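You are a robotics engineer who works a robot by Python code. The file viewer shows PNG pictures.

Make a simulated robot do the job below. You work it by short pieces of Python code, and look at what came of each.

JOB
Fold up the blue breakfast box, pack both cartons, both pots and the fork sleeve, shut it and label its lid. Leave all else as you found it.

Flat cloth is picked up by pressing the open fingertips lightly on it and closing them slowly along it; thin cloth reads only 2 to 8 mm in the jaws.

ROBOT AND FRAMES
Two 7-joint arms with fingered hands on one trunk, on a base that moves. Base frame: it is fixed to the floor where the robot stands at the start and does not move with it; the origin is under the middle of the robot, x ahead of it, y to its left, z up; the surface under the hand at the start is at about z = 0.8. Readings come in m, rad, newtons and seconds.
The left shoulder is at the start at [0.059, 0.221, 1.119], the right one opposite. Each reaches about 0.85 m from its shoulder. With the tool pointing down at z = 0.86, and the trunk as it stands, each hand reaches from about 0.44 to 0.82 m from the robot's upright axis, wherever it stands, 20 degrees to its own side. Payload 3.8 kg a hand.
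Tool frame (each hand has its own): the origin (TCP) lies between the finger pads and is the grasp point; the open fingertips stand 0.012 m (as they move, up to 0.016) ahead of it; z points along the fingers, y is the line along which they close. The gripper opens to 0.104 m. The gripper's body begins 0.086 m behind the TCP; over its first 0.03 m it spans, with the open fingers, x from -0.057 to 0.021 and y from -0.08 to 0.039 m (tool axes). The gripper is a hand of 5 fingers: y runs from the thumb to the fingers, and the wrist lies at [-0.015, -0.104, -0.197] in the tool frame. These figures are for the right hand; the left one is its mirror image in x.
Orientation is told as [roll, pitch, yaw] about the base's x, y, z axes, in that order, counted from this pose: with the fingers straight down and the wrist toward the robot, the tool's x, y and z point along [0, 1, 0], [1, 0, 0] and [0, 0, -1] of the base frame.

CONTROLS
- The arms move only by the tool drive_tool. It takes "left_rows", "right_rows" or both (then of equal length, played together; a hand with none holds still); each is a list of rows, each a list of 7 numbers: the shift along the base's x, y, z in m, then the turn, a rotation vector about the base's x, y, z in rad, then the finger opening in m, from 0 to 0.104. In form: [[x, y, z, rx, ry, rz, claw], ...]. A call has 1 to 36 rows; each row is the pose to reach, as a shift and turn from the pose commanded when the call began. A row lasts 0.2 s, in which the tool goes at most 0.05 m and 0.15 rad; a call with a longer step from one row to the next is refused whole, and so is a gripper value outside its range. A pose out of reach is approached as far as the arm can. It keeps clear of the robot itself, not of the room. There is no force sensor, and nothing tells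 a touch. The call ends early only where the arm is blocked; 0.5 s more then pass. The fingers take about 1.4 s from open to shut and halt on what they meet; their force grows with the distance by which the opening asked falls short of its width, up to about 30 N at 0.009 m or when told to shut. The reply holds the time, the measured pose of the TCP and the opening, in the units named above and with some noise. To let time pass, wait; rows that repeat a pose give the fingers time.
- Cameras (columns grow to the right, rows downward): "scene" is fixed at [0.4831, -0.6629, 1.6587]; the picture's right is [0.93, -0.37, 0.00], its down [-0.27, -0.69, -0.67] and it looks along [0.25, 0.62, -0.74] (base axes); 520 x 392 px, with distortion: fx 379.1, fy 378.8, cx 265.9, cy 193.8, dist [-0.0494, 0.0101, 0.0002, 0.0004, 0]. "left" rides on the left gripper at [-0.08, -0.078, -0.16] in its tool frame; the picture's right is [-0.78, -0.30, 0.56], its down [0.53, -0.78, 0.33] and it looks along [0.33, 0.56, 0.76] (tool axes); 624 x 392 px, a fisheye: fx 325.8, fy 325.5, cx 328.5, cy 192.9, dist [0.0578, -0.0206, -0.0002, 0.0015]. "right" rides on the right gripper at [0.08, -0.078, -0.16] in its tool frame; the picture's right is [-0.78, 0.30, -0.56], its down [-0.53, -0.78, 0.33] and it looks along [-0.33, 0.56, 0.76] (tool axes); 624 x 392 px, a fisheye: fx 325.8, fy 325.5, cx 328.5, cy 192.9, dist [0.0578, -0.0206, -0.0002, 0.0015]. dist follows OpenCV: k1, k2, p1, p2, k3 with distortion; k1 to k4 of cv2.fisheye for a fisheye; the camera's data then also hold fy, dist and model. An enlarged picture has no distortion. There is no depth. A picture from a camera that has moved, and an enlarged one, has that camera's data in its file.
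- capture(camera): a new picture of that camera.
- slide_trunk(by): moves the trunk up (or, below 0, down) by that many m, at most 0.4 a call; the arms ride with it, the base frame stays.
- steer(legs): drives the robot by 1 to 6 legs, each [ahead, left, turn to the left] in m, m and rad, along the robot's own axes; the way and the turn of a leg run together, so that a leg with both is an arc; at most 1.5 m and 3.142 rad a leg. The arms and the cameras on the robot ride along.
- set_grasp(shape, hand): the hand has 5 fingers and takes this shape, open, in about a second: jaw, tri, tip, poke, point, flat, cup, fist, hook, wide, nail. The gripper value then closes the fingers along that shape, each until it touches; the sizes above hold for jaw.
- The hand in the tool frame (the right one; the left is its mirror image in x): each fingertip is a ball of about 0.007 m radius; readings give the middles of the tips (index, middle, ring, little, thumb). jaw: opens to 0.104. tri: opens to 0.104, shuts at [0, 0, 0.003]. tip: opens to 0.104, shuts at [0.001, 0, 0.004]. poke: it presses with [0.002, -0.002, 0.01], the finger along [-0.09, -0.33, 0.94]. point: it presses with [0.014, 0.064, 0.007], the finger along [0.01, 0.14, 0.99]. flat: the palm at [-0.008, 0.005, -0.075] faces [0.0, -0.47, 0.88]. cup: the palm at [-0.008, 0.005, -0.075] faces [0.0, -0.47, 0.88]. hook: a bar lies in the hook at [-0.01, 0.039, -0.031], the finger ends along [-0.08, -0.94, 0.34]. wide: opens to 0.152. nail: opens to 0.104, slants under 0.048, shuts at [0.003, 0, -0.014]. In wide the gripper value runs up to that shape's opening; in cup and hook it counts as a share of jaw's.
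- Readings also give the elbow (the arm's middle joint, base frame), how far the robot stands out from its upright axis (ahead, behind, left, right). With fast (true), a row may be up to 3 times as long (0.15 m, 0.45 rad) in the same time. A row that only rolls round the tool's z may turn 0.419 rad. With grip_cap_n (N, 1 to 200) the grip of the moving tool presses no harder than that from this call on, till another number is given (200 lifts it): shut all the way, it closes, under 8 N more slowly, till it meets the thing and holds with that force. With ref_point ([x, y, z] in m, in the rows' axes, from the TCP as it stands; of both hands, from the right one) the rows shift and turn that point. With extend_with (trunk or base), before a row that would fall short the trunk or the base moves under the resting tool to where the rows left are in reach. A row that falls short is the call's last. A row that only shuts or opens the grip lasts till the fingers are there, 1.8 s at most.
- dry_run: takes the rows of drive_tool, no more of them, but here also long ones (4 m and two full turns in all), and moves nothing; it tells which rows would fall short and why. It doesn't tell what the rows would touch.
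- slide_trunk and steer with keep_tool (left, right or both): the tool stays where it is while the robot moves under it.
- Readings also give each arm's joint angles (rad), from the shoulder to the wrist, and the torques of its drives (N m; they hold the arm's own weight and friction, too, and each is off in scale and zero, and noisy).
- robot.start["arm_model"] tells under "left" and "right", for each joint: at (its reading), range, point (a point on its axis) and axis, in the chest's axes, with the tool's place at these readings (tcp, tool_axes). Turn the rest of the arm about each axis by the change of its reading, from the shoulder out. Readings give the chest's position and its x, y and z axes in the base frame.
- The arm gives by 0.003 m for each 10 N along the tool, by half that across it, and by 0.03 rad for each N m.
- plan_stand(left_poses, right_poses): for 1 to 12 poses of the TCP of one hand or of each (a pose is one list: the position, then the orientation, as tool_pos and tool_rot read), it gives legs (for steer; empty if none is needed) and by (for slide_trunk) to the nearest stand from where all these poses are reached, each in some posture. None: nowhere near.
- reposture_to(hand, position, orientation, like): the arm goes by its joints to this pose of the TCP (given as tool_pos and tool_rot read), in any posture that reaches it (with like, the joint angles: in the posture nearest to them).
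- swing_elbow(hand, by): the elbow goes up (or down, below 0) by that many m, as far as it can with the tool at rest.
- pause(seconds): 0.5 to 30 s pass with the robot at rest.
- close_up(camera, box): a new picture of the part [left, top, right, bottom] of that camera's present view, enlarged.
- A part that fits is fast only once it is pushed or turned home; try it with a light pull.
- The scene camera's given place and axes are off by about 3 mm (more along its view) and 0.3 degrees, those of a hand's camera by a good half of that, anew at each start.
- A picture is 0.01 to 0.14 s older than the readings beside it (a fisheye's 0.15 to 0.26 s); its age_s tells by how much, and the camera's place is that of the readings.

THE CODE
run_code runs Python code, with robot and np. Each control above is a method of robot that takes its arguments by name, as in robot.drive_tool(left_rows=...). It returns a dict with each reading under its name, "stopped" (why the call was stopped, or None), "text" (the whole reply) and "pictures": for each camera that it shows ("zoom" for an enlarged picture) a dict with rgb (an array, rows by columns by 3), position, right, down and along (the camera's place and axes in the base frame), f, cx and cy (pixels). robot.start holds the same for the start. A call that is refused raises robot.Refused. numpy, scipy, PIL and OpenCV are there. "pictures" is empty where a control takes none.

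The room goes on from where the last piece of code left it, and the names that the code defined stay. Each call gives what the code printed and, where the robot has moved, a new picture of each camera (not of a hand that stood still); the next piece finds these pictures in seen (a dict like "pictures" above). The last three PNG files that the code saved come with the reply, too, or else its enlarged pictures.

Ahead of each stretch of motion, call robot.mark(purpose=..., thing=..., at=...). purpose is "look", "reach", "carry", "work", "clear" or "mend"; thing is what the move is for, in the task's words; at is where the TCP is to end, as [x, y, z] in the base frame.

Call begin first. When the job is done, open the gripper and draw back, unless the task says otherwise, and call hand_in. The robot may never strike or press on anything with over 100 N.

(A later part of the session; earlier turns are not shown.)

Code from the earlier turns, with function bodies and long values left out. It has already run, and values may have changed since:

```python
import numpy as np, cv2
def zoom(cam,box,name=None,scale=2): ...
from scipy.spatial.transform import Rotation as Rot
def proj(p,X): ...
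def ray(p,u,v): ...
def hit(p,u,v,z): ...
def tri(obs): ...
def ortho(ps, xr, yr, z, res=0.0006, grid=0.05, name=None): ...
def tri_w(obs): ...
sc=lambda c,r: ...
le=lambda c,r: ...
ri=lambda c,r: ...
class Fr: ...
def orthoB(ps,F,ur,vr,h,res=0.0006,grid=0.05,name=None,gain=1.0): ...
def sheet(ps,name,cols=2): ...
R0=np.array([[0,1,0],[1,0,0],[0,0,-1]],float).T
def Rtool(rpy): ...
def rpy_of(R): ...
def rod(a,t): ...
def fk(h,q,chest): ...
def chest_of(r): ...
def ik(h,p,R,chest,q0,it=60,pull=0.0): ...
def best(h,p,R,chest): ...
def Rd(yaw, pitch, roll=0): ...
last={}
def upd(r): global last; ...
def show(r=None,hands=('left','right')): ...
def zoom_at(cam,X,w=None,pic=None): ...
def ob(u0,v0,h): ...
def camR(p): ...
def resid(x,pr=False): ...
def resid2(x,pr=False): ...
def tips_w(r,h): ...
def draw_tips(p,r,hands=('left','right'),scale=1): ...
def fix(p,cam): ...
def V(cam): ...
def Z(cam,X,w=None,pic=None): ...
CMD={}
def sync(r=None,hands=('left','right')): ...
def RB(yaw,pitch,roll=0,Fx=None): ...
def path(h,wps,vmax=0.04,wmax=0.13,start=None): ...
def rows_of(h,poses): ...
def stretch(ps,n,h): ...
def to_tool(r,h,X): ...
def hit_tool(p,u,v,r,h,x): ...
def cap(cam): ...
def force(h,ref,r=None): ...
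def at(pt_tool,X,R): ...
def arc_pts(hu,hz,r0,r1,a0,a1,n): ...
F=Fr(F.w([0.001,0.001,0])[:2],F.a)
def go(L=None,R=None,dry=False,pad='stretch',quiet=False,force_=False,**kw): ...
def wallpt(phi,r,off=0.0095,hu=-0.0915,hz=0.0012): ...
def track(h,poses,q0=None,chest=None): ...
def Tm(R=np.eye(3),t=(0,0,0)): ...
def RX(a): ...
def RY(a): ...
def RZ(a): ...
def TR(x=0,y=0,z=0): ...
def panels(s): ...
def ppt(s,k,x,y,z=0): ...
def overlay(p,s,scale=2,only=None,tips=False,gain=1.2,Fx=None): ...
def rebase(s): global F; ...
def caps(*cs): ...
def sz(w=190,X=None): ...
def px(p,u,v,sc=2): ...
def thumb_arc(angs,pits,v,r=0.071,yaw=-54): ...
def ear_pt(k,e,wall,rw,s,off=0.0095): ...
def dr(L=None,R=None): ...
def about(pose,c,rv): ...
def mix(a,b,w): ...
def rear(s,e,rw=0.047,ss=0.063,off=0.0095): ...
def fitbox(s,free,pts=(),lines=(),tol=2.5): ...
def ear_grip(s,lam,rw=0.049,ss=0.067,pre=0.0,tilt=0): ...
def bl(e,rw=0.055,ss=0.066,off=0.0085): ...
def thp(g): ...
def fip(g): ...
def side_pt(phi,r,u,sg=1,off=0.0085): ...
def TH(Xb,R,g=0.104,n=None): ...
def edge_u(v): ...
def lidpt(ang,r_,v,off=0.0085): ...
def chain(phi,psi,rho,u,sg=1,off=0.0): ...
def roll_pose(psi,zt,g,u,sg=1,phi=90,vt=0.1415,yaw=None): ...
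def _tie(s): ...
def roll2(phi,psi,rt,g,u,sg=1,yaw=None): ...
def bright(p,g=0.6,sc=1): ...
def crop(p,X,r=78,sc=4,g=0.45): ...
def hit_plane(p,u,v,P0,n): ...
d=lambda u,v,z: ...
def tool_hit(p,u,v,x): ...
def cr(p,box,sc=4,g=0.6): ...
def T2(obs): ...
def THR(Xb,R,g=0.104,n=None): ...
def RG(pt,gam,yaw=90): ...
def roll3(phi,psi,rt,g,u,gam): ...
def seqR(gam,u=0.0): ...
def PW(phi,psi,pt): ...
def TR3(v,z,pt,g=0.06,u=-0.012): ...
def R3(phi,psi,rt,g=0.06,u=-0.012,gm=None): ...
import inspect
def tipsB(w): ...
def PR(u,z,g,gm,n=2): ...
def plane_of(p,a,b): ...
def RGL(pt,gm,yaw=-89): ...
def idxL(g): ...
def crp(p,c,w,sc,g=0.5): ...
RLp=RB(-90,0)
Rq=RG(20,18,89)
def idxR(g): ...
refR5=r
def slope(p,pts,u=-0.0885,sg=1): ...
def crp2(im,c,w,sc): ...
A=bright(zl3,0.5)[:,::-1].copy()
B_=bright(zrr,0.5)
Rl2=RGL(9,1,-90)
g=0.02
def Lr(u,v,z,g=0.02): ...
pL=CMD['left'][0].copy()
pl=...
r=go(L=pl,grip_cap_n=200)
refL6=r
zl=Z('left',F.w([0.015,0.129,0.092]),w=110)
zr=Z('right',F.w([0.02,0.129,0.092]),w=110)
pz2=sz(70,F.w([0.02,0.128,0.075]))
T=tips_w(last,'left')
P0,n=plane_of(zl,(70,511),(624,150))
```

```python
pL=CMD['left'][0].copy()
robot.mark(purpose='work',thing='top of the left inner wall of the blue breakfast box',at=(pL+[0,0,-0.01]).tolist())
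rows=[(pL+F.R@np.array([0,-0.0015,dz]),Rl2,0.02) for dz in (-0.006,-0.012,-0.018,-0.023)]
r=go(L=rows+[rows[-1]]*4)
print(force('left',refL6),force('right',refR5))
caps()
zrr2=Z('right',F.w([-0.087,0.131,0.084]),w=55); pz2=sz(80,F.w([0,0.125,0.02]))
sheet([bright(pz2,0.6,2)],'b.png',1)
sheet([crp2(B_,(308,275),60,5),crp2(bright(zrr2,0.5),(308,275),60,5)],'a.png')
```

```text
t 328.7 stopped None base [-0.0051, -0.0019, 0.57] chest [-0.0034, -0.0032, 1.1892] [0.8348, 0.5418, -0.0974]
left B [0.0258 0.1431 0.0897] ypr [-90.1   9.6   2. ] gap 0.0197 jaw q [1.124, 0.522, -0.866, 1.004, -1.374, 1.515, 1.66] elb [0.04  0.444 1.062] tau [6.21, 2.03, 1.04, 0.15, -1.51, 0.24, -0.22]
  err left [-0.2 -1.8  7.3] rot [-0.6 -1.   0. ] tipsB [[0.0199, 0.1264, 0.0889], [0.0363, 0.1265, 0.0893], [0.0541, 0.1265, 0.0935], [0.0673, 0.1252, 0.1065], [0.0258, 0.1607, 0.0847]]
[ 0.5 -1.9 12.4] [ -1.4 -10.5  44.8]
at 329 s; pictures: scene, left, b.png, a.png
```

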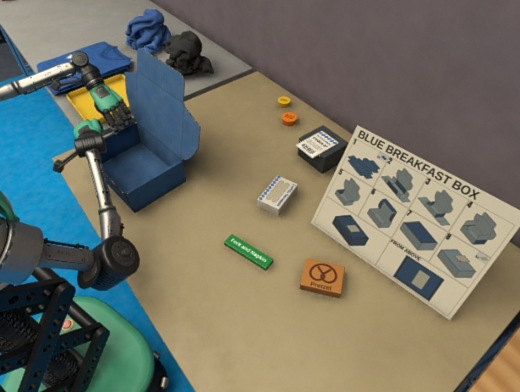

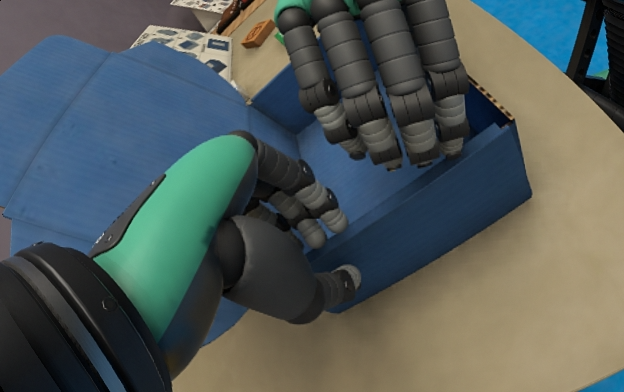

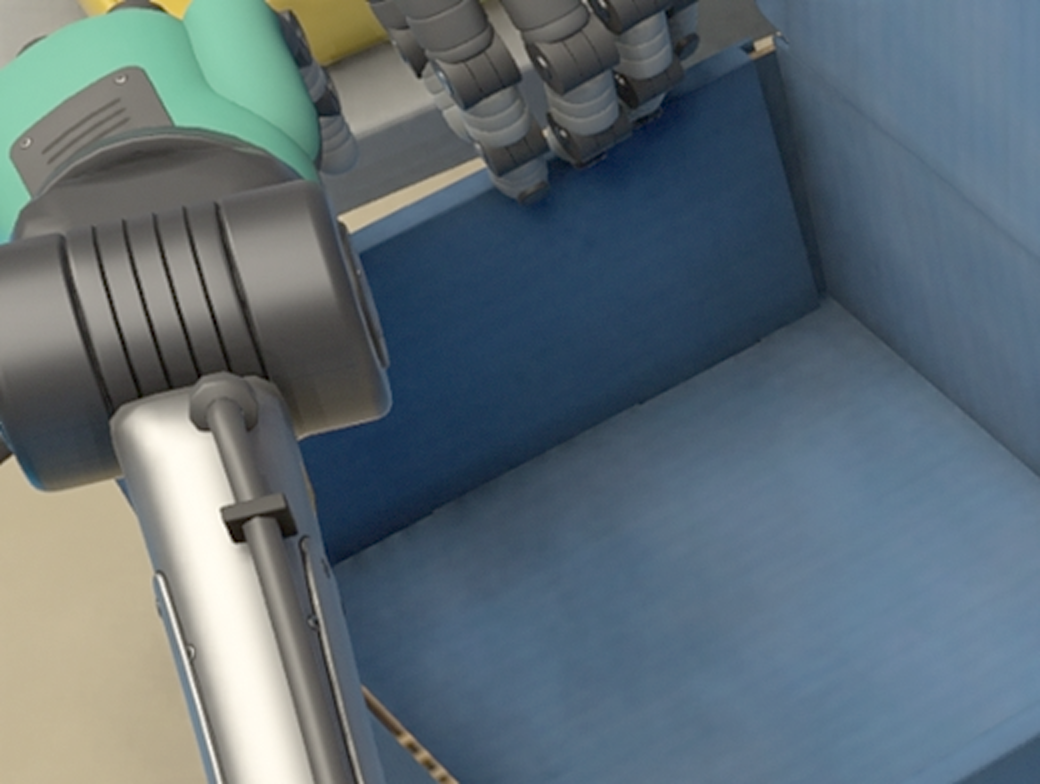

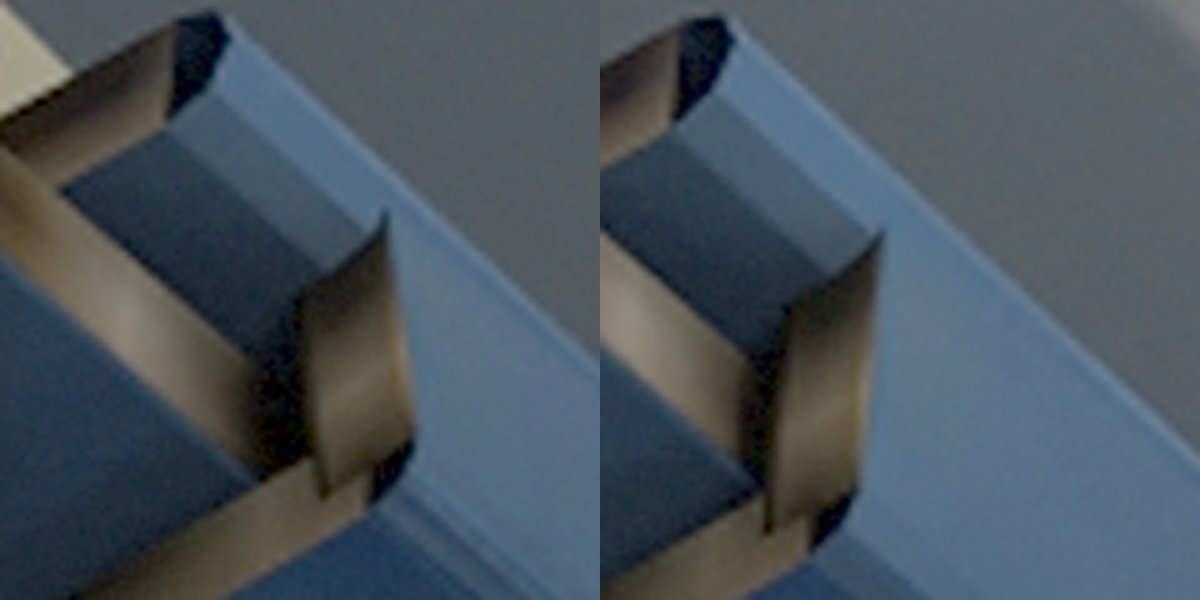

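```python
Rr2=RG(9,1,90)
def Rr_(u,v,z,g=0.02): return at(idxR(g),F.w([u,v,z]),Rr2)
pl=path('left',[(Lr(0.02,0.127,0.10),Rl2,0.02,2),(Lr(0.02,0.125,0.125),Rl2,0.02,2),(F.w([0.0,0.11,0.135]),RB(-86,7),0.018,3),(F.w([-0.03,0.02,0.125]),RB(-80,5),0.016,4)])
pr=path('right',[(at(idxR(0.016),F.w([-0.061,0.126,0.085]),Rq),Rq,0.016,2),(at(idxR(0.016),F.w([-0.061,0.123,0.115]),Rq),Rq,0.016,2),(at(idxR(0.02),F.w([-0.035,-0.03,0.13]),RG(14,9,90)),RG(14,9,90),0.02,4),(Rr_(0.02,-0.122,0.118),Rr2,0.02,3)])
print(len(pl),len(pr))
robot.mark(purpose='clear',thing='left side wall of the blue breakfast box',at=pr[-1][0].tolist())
r=go(L=pl,R=pr,pad='hold')
caps()
zl=Z('left',F.w([-0.048,-0.122,0.005]),w=70); zl2=Z('left',F.w([-0.085,-0.125,0.085]),w=55)
zr=Z('right',F.w([-0.048,0.128,0.005]),w=70); zr2=Z('right',F.w([-0.085,0.13,0.085]),w=55)
sheet([bright(zl,0.6),bright(zl2,0.6),bright(zr,0.6),bright(zr2,0.6)],'a.png')
```

```text
11 11
t 332.1 stopped None base [-0.0051, -0.0019, 0.57] chest [-0.001, 0.0001, 1.189] [0.8345, 0.5415, -0.1022]
left B [-0.0293  0.022   0.1228] ypr [-79.8   5.2   0.1] gap 0.0158 jaw q [1.042, 0.613, -0.949, 1.635, -1.553, 1.269, 2.334] elb [0.012 0.448 1.05 ] tau [9.91, 0.06, 7.39, 2.87, 0.42, -0.74, -0.14]
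right B [ 0.0263 -0.14    0.1162] ypr [89.8  8.8 -0.7] gap 0.0198 jaw q [0.799, 0.778, -0.648, 1.679, 1.58, -1.26, -0.848] elb [ 0.392 -0.238  1.032] tau [15.07, 1.88, 7.6, 3.33, 0.44, 0.42, 0.01]
  err left [ 0.7  2.  -2.2] rot [-0.2 -0.1  0.2] tipsB [[-0.0331, 0.0064, 0.1202], [-0.0152, 0.0092, 0.1201], [0.0023, 0.0117, 0.1241], [0.0153, 0.0124, 0.1365], [-0.0321, 0.0372, 0.1185]]
  err right [ 0.3 -0.5 -3.2] rot [-0.2  0.3 -0.1] tipsB [[0.0203, -0.1228, 0.1144], [0.0377, -0.1225, 0.1144], [0.0534, -0.122, 0.1193], [0.0679, -0.1234, 0.1316], [0.0267, -0.1565, 0.1106]]
at 332 s; pictures: scene, right, left, a.png
```

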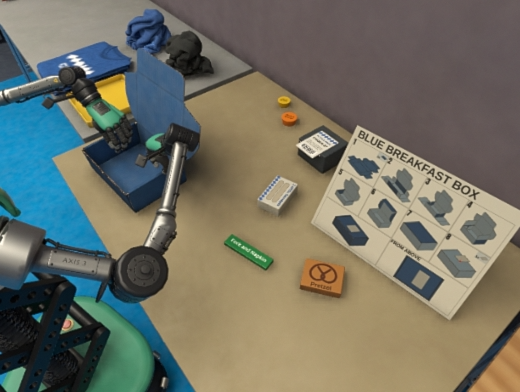

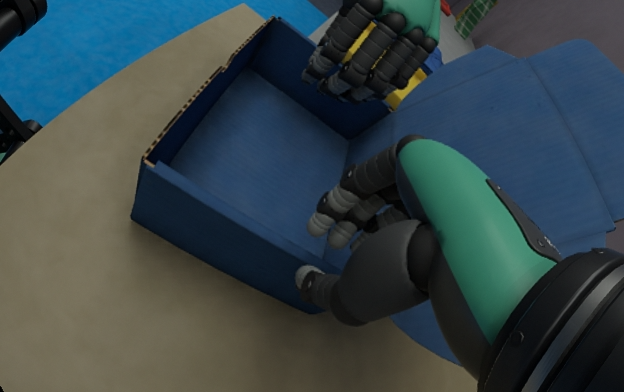

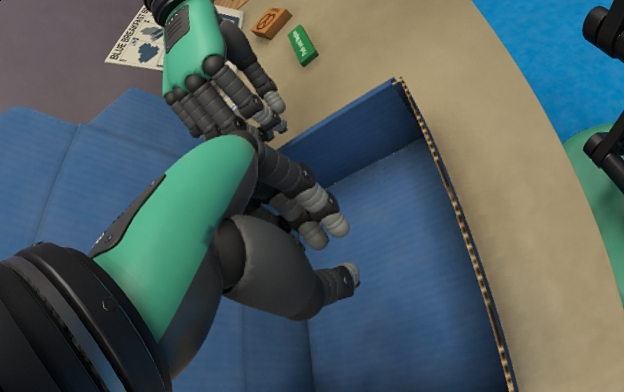

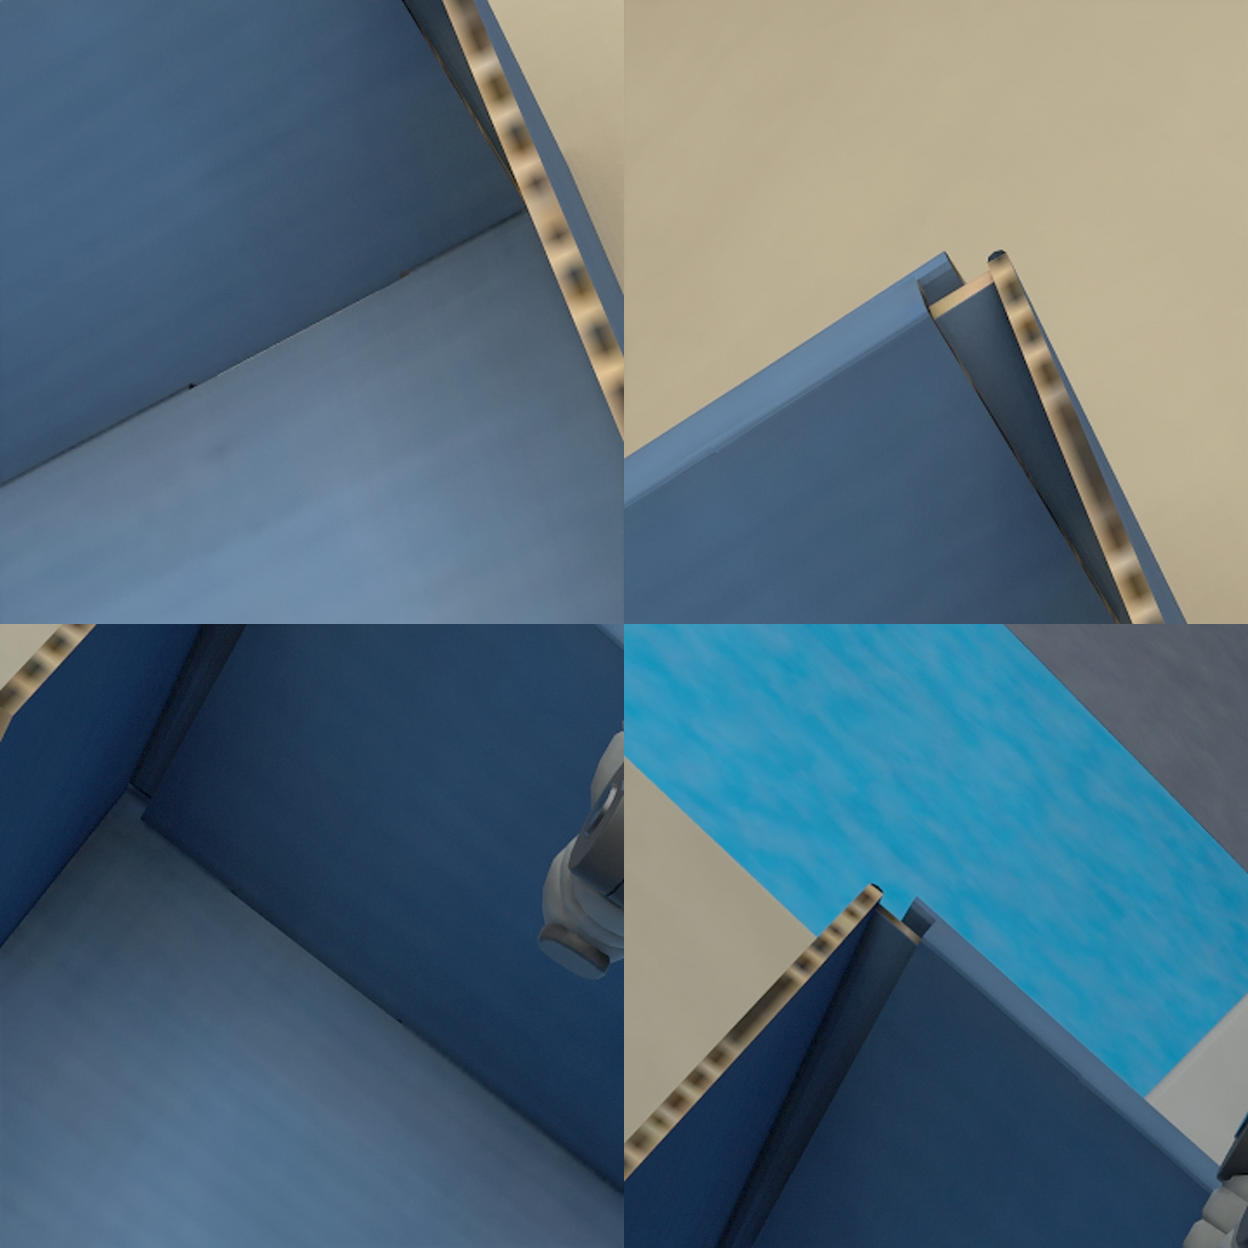

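```python
zr=Z('right',F.w([0.01,-0.122,0.092]),w=130); zl3_=Z('left',F.w([-0.04,-0.122,0.085]),w=110)
sheet([bright(zr,0.6),bright(zl3_,0.6)],'a.png')
```

```text
at 332 s; pictures: a.png
```

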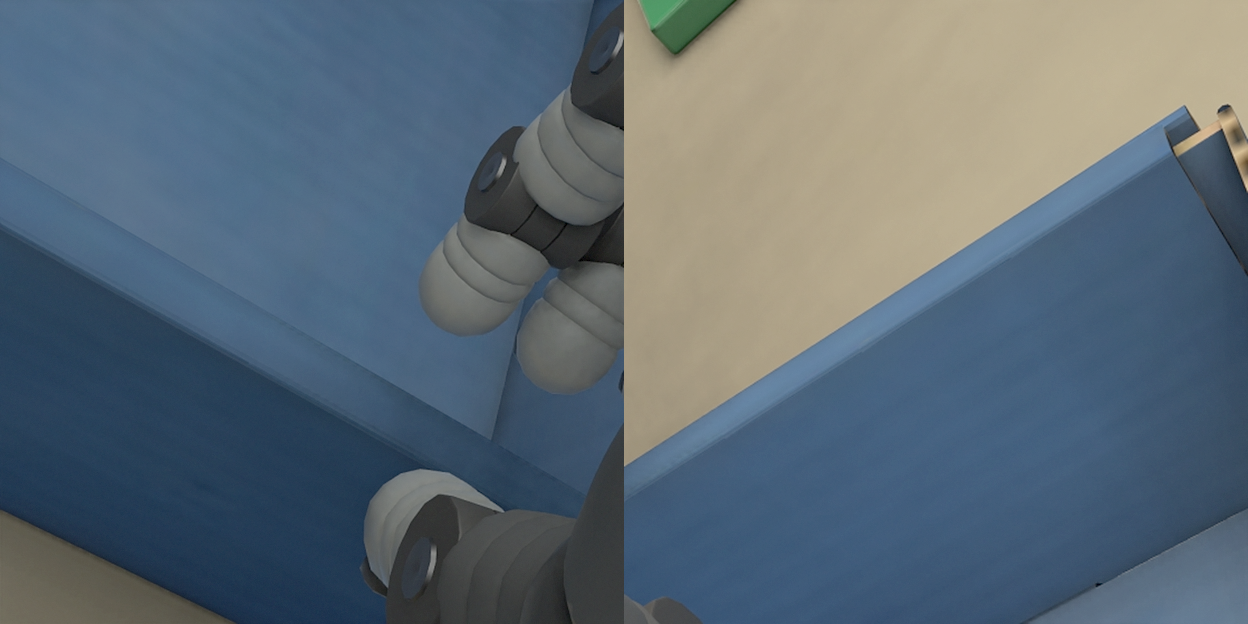

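```python
P0,n=plane_of(zl3_,(0,490),(544,147))
Q=np.array([F.b(hit_plane(zr,*uv,P0,n)) for uv in ((0,158),(300,330),(580,490))]); print(Q.round(4))
T=tips_w(last,'right'); print(F.b(hit(zr,470,285,T[0][2])),F.b(hit(zr,567,344,T[1][2])))
print([F.b(hit(zr,*uv,0.8865)).round(4).tolist() for uv in ((0,158),(300,330),(580,490))])
```

```text
[[-0.0386 -0.1249  0.0875]
 [ 0.0095 -0.1238  0.0876]
 [ 0.0626 -0.1226  0.0878]]
[ 0.02010213 -0.1214583   0.11442334] [ 0.03739313 -0.12088377  0.11437894]
[[-0.0385, -0.1242, 0.0865], [0.0099, -0.1231, 0.0865], [0.0635, -0.1217, 0.0865]]
at 332 s; pictures: none, as the robot has not moved
```

```python
refR7=last; pc=CMD['right'][0].copy()
rows=[(pc+F.R@np.array([0,dv,dz]),Rr2,0.02) for dv,dz in ((-0.001,-0.012),(-0.001,-0.022),(-0.002,-0.030),(-0.003,-0.037),(-0.004,-0.042))]
robot.mark(purpose='work',thing='top of the right inner wall of the blue breakfast box',at=(pc+[0,0,-0.024]).tolist())
r=go(R=rows+[rows[-1]]*3)
print(force('right',refR7))
caps()
zl4=Z('left',F.w([-0.048,-0.122,0.005]),w=70); zr=Z('right',F.w([0.02,-0.122,0.09]),w=130)
sheet([bright(zl,0.6),bright(zl4,0.6),bright(zr,0.6)],'a.png')
```

```text
t 334.2 stopped None base [-0.0051, -0.0019, 0.57] chest [-0.0028, -0.0008, 1.1886] [0.8348, 0.5415, -0.0993]
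right B [ 0.0252 -0.1407  0.093 ] ypr [90.  10.3 -1.9] gap 0.0209 jaw q [0.74, 0.775, -0.639, 1.653, 1.585, -1.203, -0.929] elb [ 0.385 -0.243  1.022] tau [-1.98, 5.31, -4.82, -2.77, -2.07, -1.83, -0.12]
  err right [-0.7  2.7 15.6] rot [ 1.3 -0.9 -0.1] tipsB [[0.0193, -0.1235, 0.0916], [0.0365, -0.1255, 0.0942], [0.0523, -0.1229, 0.0972], [0.0665, -0.1246, 0.1097], [0.0257, -0.1571, 0.087]]
[ 2.1 -1.4 32.1]
at 334 s; pictures: scene, right, a.png
```

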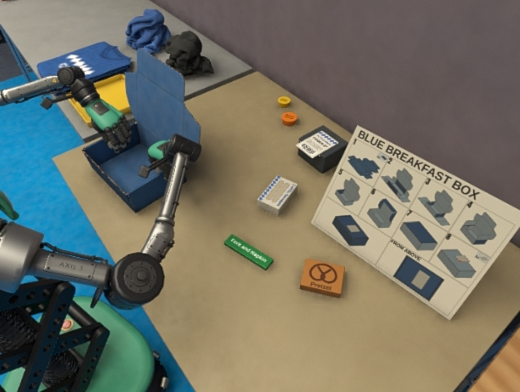

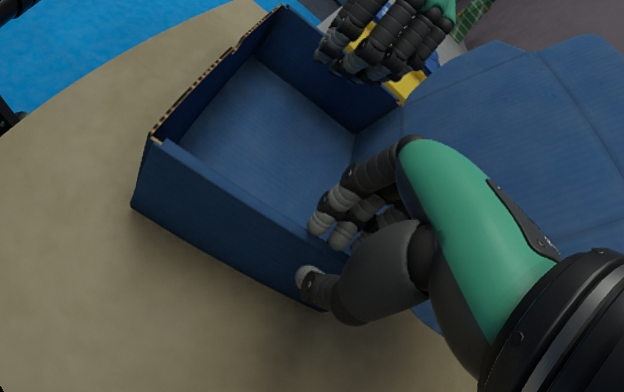

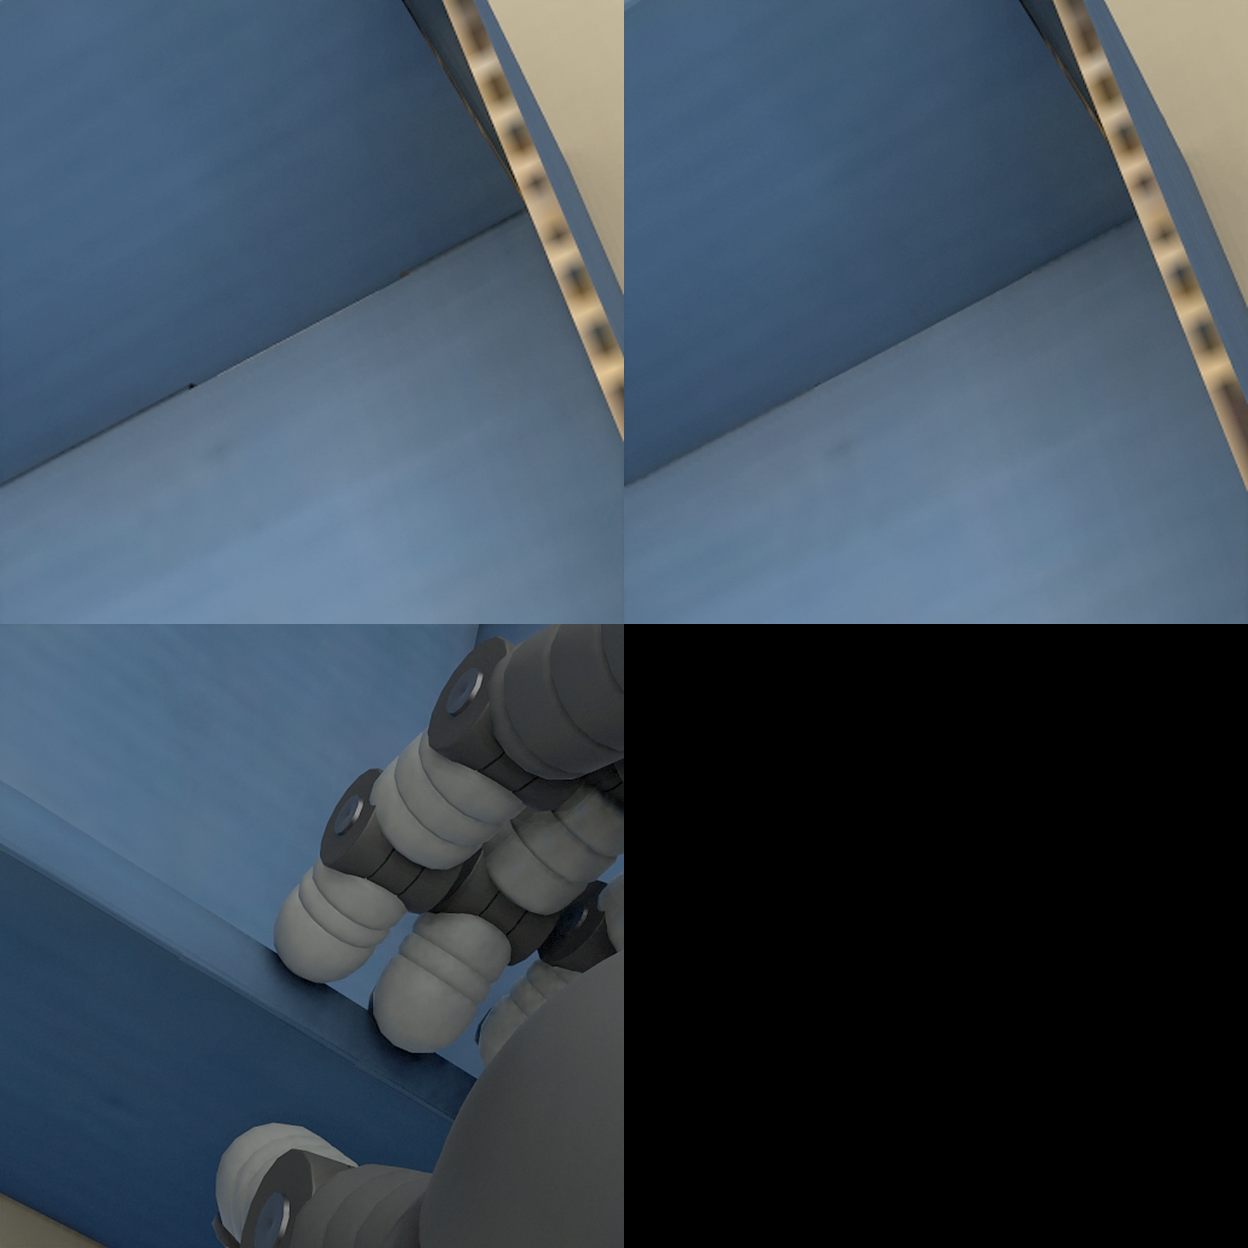

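```python
zs_=Z('scene',[0.793,0.02,0.82],w=88); zp_=Z('scene',[0.79,-0.275,0.82],w=88); zf_=Z('scene',[0.645,-0.12,0.81],w=88); zc_=Z('scene',[0.985,0.415,0.82],w=88)
sheet([bright(z,0.9,1.2) for z in (zs_,zp_,zf_,zc_)],'a.png')
zk=Z('scene',[1.0,-0.3,0.95],w=200); sheet([bright(zk,1.0,2)],'b.png',1)
```

```text
at 334 s; pictures: a.png, b.png
```

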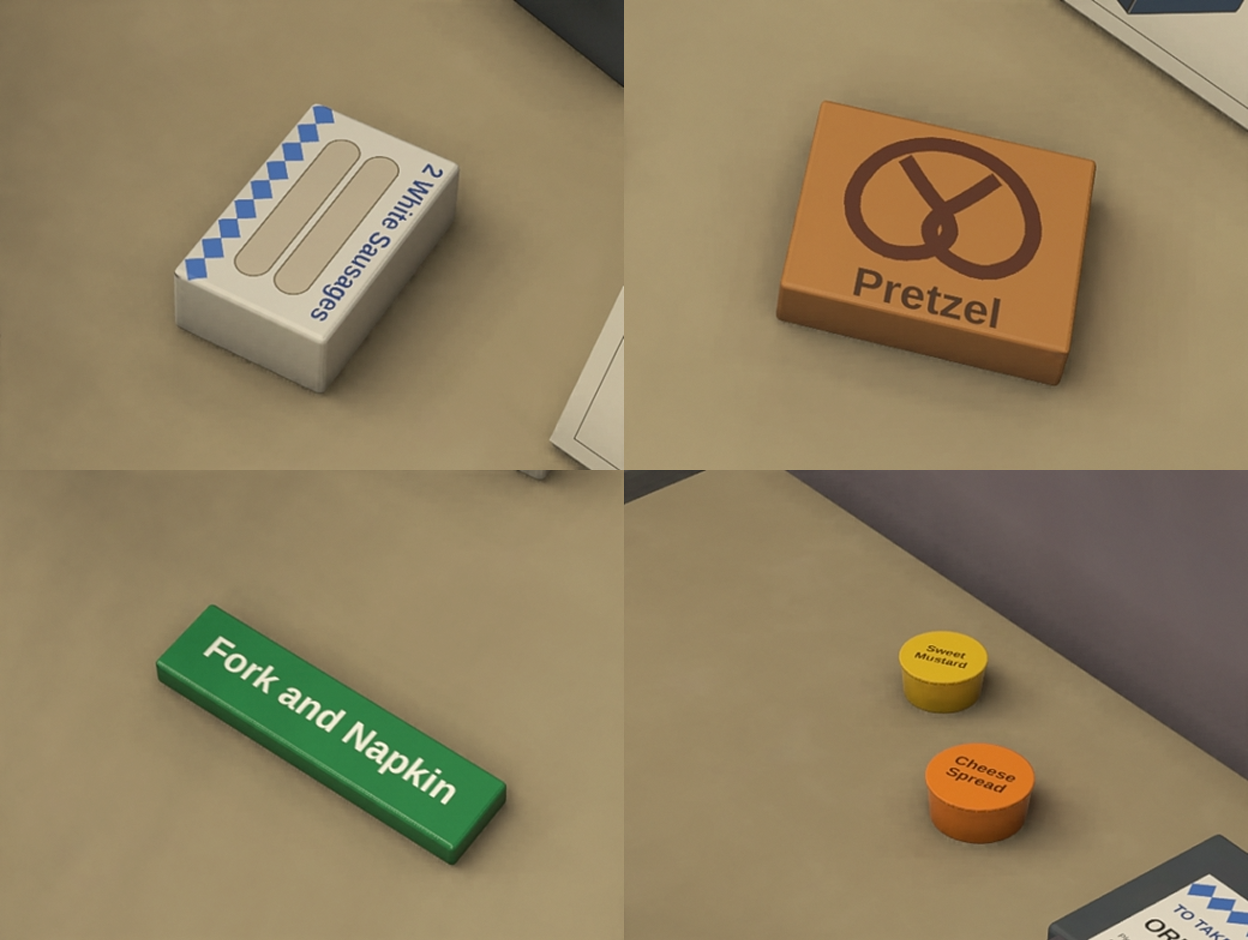

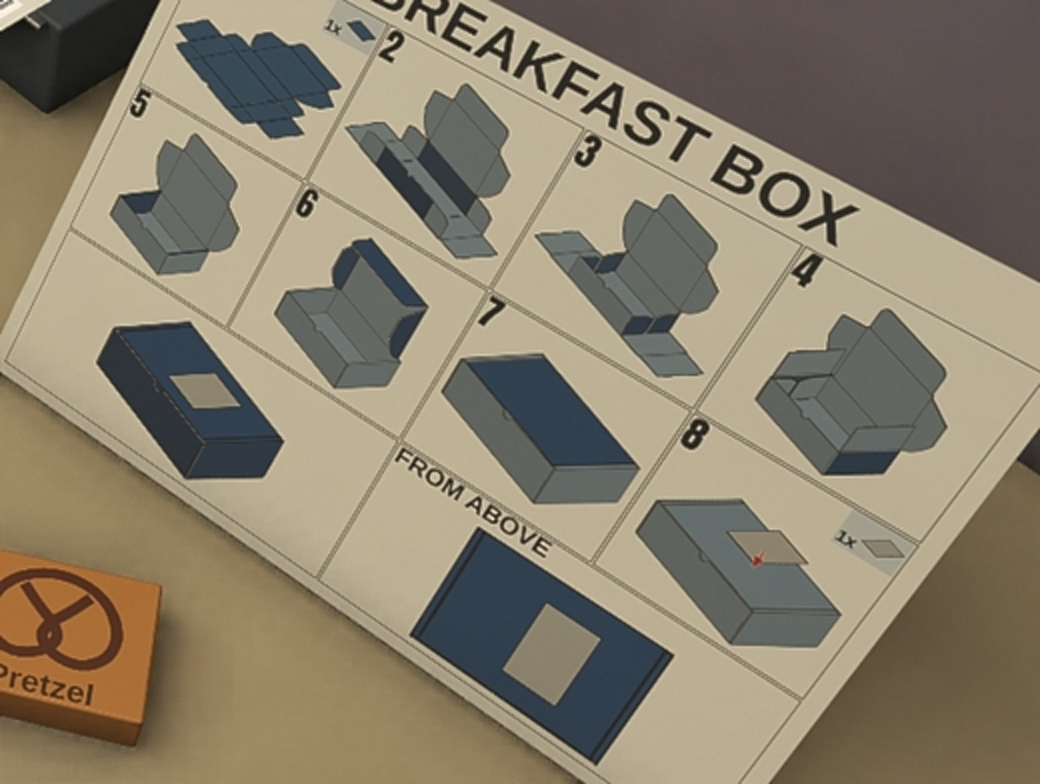

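```python
from scipy.optimize import least_squares
def q12(p,u,v,sc=1.2): return (p,(u+.5)/sc-.5,(v+.5)/sc-.5)
def cub(x,sx,sy,top):
    c,s_=np.cos(x[2]),np.sin(x[2]); a,b=sx*x[3]/2,sy*x[4]/2
    return np.array([x[0]+c*a-s_*b,x[1]+s_*a+c*b,0.8+x[5]*top])
def fitcub(obs,x0):
    def res(x): return np.concatenate([np.cross(cub(x,sx,sy,t)-p['position'],ray(p,u,v)) for (p,u,v),sx,sy,t in obs])*1000
    o=least_squares(res,x0); x=o.x; print('c',x[:2].round(4),'ang',round(np.degrees(x[2]),1),'size',x[3:].round(4),'rms',np.sqrt((o.fun**2).mean()*3).round(2)); return x
OS=[(q12(zs_,174,273),-1,1,1),(q12(zs_,314,102),1,1,1),(q12(zs_,460,164),1,-1,1),(q12(zs_,326,343),-1,-1,1),(q12(zs_,175,326),-1,1,0),(q12(zs_,322,394),-1,-1,0),(q12(zs_,458,214),1,-1,0)]
SAU=fitcub(OS,[0.79,0.02,0.64,0.11,0.07,0.033])
OP=[(q12(zp_,157,286),-1,1,1),(q12(zp_,200,100),1,1,1),(q12(zp_,473,161),1,-1,1),(q12(zp_,446,351),-1,-1,1),(q12(zp_,152,319),-1,1,0),(q12(zp_,435,386),-1,-1,0)]
PRE=fitcub(OP,[0.79,-0.275,1.0,0.09,0.1,0.03])
OF=[(q12(zf_,156,193),-1,1,1),(q12(zf_,212,133),1,1,1),(q12(zf_,507,316),1,-1,1),(q12(zf_,454,380),-1,-1,1),(q12(zf_,157,210),-1,1,0),(q12(zf_,454,396),-1,-1,0),(q12(zf_,506,332),1,-1,0)]
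FRK=fitcub(OF,[0.645,-0.12,0.5,0.03,0.14,0.015])
def fitpot(cu,cv_,hw,bu,bv,bhw):
    p,u,v=q12(zc_,cu,cv_); _,u2,v2=q12(zc_,bu,bv)
    Bf=hit(p,u2,v2,0.8); d=Bf-p['position']; dist=np.linalg.norm(d); e=np.array([d[0],d[1],0]); e/=np.linalg.norm(e)
    rb=bhw/1.2/p['f']*dist; C=Bf+e*rb
    Xt=hit_plane(p,u,v,C,e); print('c',C.round(4),'top',Xt.round(4),'rb',round(rb,4),'rt',round(hw/1.2/p['f']*np.linalg.norm(Xt-p['position']),4)); return Xt
MUS=fitpot(319.5,187,44.5,318,243,38); CHE=fitpot(356,306,54.5,355,373,47)
for nm,X in (('sau',[*SAU[:2],.8]),('pre',[*PRE[:2],.8]),('frk',[*FRK[:2],.8]),('mus',MUS),('che',CHE)): print(nm,F.b(X).round(3))
print(last['text'][:1500])
```

```text
c [0.7954 0.0204] ang 37.4 size [0.1156 0.0713 0.0324] rms 0.57
c [ 0.7931 -0.2733] ang 53.8 size [0.0773 0.0999 0.0249] rms 0.36
c [ 0.6475 -0.1282] ang 32.8 size [0.0337 0.1397 0.0114] rms 0.3
c [1.0052 0.4571 0.8   ] top [1.0046 0.4574 0.8213] rb 0.0212 rt 0.0249
c [0.98   0.3496 0.8   ] top [0.9785 0.3504 0.8237] rb 0.0246 rt 0.0286
sau [ 0.254 -0.381  0.   ]
pre [ 0.142 -0.653  0.   ]
frk [ 0.061 -0.464  0.   ]
mus [ 0.61  -0.053  0.021]
che [ 0.546 -0.142  0.024]
t: 334.2
left_tool_pos: [0.3818, 0.2883, 0.9233]
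left_tool_rot: [0.003, -0.092, -1.015]
left_finger_gap: 0.0158
left_shape: jaw
left_fingertips: [[-0.0065, 0.0144, 0.0039], [0.0116, 0.0148, 0.0041], [0.0293, 0.0158, 0.0002], [0.0422, 0.0185, -0.012], [-0.0001, -0.0158, 0.0029]]
left_joint angles: [1.042, 0.613, -0.949, 1.634, -1.553, 1.269, 2.334]
left_joint torques: [10.48, 0.02, 7.3, 2.77, 0.4, -0.68, -0.15]
left_elbow: [0.0139, 0.4463, 1.0489]
right_tool_pos: [0.4943, 0.1588, 0.893]
right_tool_rot: [-0.033, -0.18, 1.951]
right_finger_gap: 0.0209
right_shape: jaw
right_fingertips: [[0.0061, 0.0167, 0.0043], [-0.0112, 0.0152, 0.0019], [-0.0271, 0.0183, 0.0], [-0.0417, 0.0189, -0.0122], [-0.0004, -0.0172, 0.003]]
right_joint angles: [0.74, 0.775, -0.639, 1.653, 1.585, -1.203, -0.929]
right_joint torques: [-1.98, 5.31, -4.82, -2.77, -2.07, -1.83, -0.12]
right_elbow: [0.3853, -0.2426, 1.0221]
right joints allow a turn about the tool's z of: [2.443, -2.269]
trunk travel left (down, up): [-0.261, 0.196]
robot x, y, heading: [-0.0051, -0.0019, 0.57]
stands out: [0.563, 0.376, 0.45, 0.491]
chest position: [-0.0028, -0.0008, 1.1886]
chest axes: [[0.8348, 0.5415, -0.0993], [-0.5443, 0.8389, -0.001], [0.0828, 0.0549, 0.9951]]
at 334 s; pictures: none, as the robot has not moved
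```

```python
am=robot.start['arm_model']['right']
print(am.keys() if isinstance(am,dict) else type(am))
J=am['joints'] if 'joints' in am else am
print(J)
print({k:robot.start[k] for k in robot.start if 'chest' in k or 'trunk' in k or 'stands' in k})
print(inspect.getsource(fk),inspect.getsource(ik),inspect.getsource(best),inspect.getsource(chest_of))
p,R,P,A=fk('right',last['right_joint angles'],chest_of(last)); print(P.round(3))
```

```text
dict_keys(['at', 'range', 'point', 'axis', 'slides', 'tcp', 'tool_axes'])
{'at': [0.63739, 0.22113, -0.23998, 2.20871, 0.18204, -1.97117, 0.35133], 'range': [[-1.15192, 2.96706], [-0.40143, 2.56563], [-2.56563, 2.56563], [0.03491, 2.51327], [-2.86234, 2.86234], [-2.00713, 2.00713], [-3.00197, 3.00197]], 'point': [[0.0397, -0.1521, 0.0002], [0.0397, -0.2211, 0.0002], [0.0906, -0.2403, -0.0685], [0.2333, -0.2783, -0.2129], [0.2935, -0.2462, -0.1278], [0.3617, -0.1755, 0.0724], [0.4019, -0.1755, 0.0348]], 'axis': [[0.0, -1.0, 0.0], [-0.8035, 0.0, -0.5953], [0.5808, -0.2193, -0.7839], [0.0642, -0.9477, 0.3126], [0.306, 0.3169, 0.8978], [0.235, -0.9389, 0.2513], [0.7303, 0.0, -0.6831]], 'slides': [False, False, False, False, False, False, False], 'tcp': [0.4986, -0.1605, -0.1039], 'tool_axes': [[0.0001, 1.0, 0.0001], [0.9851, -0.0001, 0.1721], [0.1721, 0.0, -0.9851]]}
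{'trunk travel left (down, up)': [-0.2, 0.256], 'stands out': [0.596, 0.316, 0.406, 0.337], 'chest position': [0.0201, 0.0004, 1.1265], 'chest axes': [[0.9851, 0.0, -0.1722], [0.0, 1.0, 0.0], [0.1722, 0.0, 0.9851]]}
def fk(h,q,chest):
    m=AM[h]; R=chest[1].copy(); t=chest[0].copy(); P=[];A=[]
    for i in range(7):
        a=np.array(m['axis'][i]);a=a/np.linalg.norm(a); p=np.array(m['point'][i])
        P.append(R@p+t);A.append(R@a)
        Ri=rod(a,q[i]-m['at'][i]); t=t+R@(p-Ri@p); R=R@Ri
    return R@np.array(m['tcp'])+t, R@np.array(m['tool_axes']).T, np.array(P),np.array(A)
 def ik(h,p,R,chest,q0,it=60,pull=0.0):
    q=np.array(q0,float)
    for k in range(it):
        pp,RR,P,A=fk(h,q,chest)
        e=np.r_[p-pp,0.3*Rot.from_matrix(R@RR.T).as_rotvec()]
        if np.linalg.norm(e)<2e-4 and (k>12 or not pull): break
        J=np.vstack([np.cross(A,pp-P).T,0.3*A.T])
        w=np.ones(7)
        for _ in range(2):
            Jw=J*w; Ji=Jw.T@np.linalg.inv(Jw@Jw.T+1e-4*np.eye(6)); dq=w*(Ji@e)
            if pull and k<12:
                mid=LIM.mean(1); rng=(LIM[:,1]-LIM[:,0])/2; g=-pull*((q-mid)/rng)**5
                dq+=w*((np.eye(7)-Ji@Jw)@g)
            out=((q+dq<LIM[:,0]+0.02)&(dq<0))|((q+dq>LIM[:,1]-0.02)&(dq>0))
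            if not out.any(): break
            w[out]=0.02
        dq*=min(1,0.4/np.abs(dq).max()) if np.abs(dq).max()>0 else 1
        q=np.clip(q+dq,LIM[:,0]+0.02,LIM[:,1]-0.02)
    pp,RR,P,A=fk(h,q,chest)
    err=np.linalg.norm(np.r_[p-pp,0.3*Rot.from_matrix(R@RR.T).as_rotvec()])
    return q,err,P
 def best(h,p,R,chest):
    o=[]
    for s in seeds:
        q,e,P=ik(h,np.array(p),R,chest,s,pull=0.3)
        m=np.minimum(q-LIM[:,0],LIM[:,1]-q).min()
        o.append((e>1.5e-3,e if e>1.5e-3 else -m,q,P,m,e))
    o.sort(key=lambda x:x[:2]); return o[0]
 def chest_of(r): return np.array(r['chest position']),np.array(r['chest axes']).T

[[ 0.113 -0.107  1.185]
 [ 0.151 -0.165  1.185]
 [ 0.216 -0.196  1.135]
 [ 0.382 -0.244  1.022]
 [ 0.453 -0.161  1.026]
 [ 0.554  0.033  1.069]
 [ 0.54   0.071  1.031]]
at 334 s; pictures: none, as the robot has not moved
```

```python
TN=np.radians(16.6); Nn=np.array([np.cos(TN),np.sin(TN)]); Nl=np.array([-np.sin(TN),np.cos(TN)])
def nl(X): X=np.asarray(X)[...,:2]; return np.stack([X@Nn,X@Nl],-1)
def Wn(n,l,z=0.8): return np.r_[n*Nn+l*Nl,z]
def RW(yaw,pt=0,gm=0): return Rd(yaw,pt)@Rot.from_euler('y',-gm,degrees=True).as_matrix()
def pose6(p,R): return list(map(float,p))+Rot.from_matrix(R@R0.T).as_euler('xyz').tolist()
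print(pose6(CMD['right'][0],CMD['right'][1]),last['right_tool_rot'])
def stand_of(d):
    x,y,h=last['robot x, y, heading']
    for a,l,t in d['legs']:
        if abs(t)>1e-6: dx=(a*np.sin(t)-l*(1-np.cos(t)))/t; dy=(a*(1-np.cos(t))+l*np.sin(t))/t
        else: dx,dy=a,l
        x+=dx*np.cos(h)-dy*np.sin(h); y+=dx*np.sin(h)+dy*np.cos(h); h+=t
    return nl([x,y]).round(3),round(np.degrees(h-TN),1)
for yaw,pt,gm in ((60,6,28),(60,6,45),(30,5,5)):
    d=robot.plan_stand(right_poses=[pose6([1.005,0.457,0.814],RW(yaw,pt,gm))]); print(d['text'][:300].split('\n')[0]); 
    if d.get('legs') is not None: print(stand_of(d),d.get('by'))
ps=V('scene'); print('corner',nl(hit(ps,52,158,0.8)),nl(hit(ps,257,70,0.8)),nl(F.c),nl(MUS),nl(CHE))
pt_=Z('scene',[0.1,0.0,0.7],w=200); sheet([bright(pt_,0.6,2)],'a.png',1)
```

```text
[0.4959628714401779, 0.15656709321170623, 0.8773941909679442, -0.01745329251994321, -0.15707963267948943, 1.9508936816869307] [-0.033, -0.18, 1.951]
legs: None
legs: None
legs: None
corner [0.28394958 0.40086922] [1.16754849 0.42050616] [0.48125358 0.14885825] [1.09340165 0.15130906] [1.03784977 0.05621784]
at 334 s; pictures: scene, a.png
```

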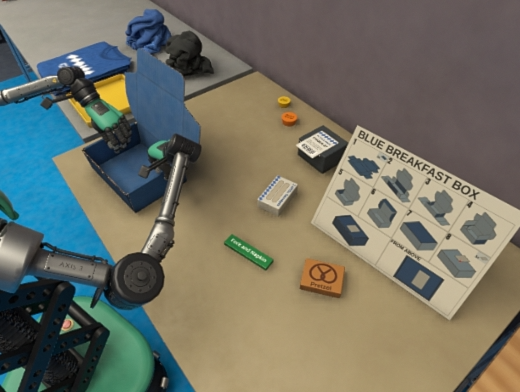

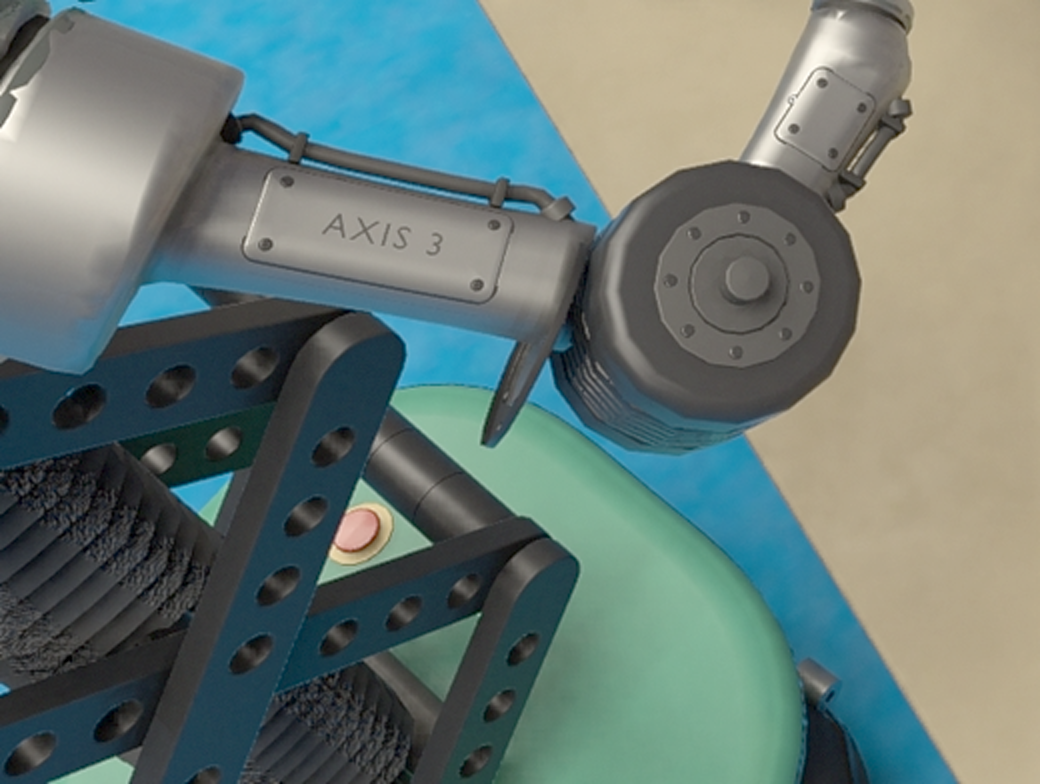

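```python
print(d['text'][:600])
def ps_(X,R,h='right'):
    d=robot.plan_stand(**{h+'_poses':[pose6(X,R)]})
    return (stand_of(d),d.get('by'),d['legs']) if d.get('legs') is not None else None
for nm,X in (('mus',[1.005,0.457,0.814]),('che',[0.979,0.35,0.814])):
    for yaw,pt,gm in ((30,35,0),(30,20,0),(30,0,0),(75,6,45),(100,3,50),(60,10,60),(-30,6,-30),(-45,3,-45)):
        print(nm,yaw,pt,gm,'R',ps_(X,RW(yaw,pt,gm)),'L',ps_(X,RW(yaw,pt,gm),'left'))
```

```text
legs: None
by: None
mus 30 35 0 R ((array([0.139, 0.041]), np.float64(46.1)), -0.1, [[0.15, 0.0, 0.0], [0.0, 0.0, 0.524]]) L ((array([0.139, 0.041]), np.float64(-43.9)), -0.1, [[0.15, 0.0, 0.0], [0.0, 0.0, -1.047]])
mus 30 20 0 R None L ((array([0.139, 0.041]), np.float64(-43.9)), -0.1, [[0.15, 0.0, 0.0], [0.0, 0.0, -1.047]])
mus 30 0 0 R None L None
mus 75 6 45 R None L ((array([0.139, 0.041]), np.float64(-43.9)), -0.1, [[0.15, 0.0, 0.0], [0.0, 0.0, -1.047]])
mus 100 3 50 R None L None
mus 60 10 60 R ((array([ 0.087, -0.052]), np.float64(76.0)), -0.2, [[0.075, -0.075, 0.0], [0.0, 0.0, 1.047]]) L ((array([0.139, 0.041]), np.float64(-43.9)), -0.1, [[0.15, 0.0, 0.0], [0.0, 0.0, -1.047]])
mus -30 6 -30 R None L None
mus -45 3 -45 R ((array([0.139, 0.041]), np.float64(106.1)), -0.2, [[0.15, 0.0, 0.0], [0.0, 0.0, 1.571]]) L ((array([0.139, 0.041]), np.float64(-43.9)), -0.1, [[0.15, 0.0, 0.0], [0.0, 0.0, -1.047]])
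che 30 35 0 R ((array([0.139, 0.041]), np.float64(46.1)), -0.1, [[0.15, 0.0, 0.0], [0.0, 0.0, 0.524]]) L ((array([0.139, 0.041]), np.float64(-43.9)), -0.1, [[0.15, 0.0, 0.0], [0.0, 0.0, -1.047]])
che 30 20 0 R ((array([0.139, 0.041]), np.float64(46.1)), -0.1, [[0.15, 0.0, 0.0], [0.0, 0.0, 0.524]]) L ((array([0.139, 0.041]), np.float64(-43.9)), -0.1, [[0.15, 0.0, 0.0], [0.0, 0.0, -1.047]])
che 30 0 0 R None L None
che 75 6 45 R ((array([0.139, 0.041]), np.float64(46.1)), -0.1, [[0.15, 0.0, 0.0], [0.0, 0.0, 0.524]]) L ((array([0.139, 0.041]), np.float64(-43.9)), -0.1, [[0.15, 0.0, 0.0], [0.0, 0.0, -1.047]])
che 100 3 50 R ((array([0.139, 0.041]), np.float64(46.1)), -0.1, [[0.15, 0.0, 0.0], [0.0, 0.0, 0.524]]) L ((array([ 0.087, -0.052]), np.float64(-74.0)), -0.2, [[0.075, -0.075, 0.0], [0.0, 0.0, -1.571]])
che 60 10 60 R ((array([ 0.087, -0.052]), np.float64(76.0)), -0.2, [[0.075, -0.075, 0.0], [0.0, 0.0, 1.047]]) L ((array([0.139, 0.041]), np.float64(-43.9)), -0.1, [[0.15, 0.0, 0.0], [0.0, 0.0, -1.047]])
che -30 6 -30 R ((array([0.139, 0.041]), np.float64(46.1)), -0.1, [[0.15, 0.0, 0.0], [0.0, 0.0, 0.524]]) L ((array([0.139, 0.041]), np.float64(-43.9)), -0.1, [[0.15, 0.0, 0.0], [0.0, 0.0, -1.047]])
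che -45 3 -45 R ((array([0.139, 0.041]), np.float64(46.1)), -0.1, [[0.15, 0.0, 0.0], [0.0, 0.0, 0.524]]) L ((array([0.139, 0.041]), np.float64(-43.9)), -0.1, [[0.15, 0.0, 0.0], [0.0, 0.0, -1.047]])
at 334 s; pictures: scene
```

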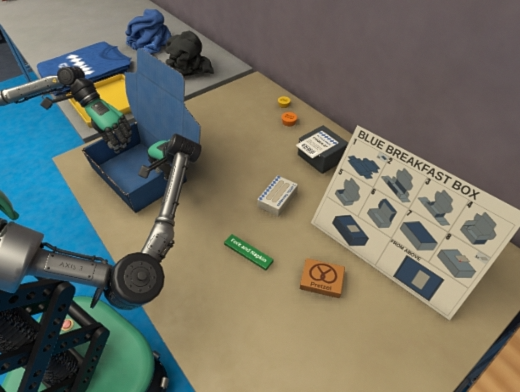

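```python
caps()
za=fix(robot.close_up(camera='scene',box=[0,170,220,392])['pictures']['zoom'],'scene')
zb=fix(robot.close_up(camera='left',box=[450,0,624,300])['pictures']['zoom'],'left')
zc=fix(robot.close_up(camera='right',box=[0,0,160,220])['pictures']['zoom'],'right')
sheet([bright(za,0.6,2)],'a.png',1); sheet([bright(zb,0.5),bright(zc,0.5)],'b.png')
print(za['rgb'].shape,zb['rgb'].shape,zc['rgb'].shape)
```

```text
(392, 520, 3) (624, 624, 3) (624, 624, 3)
at 334 s; pictures: a.png, b.png
```

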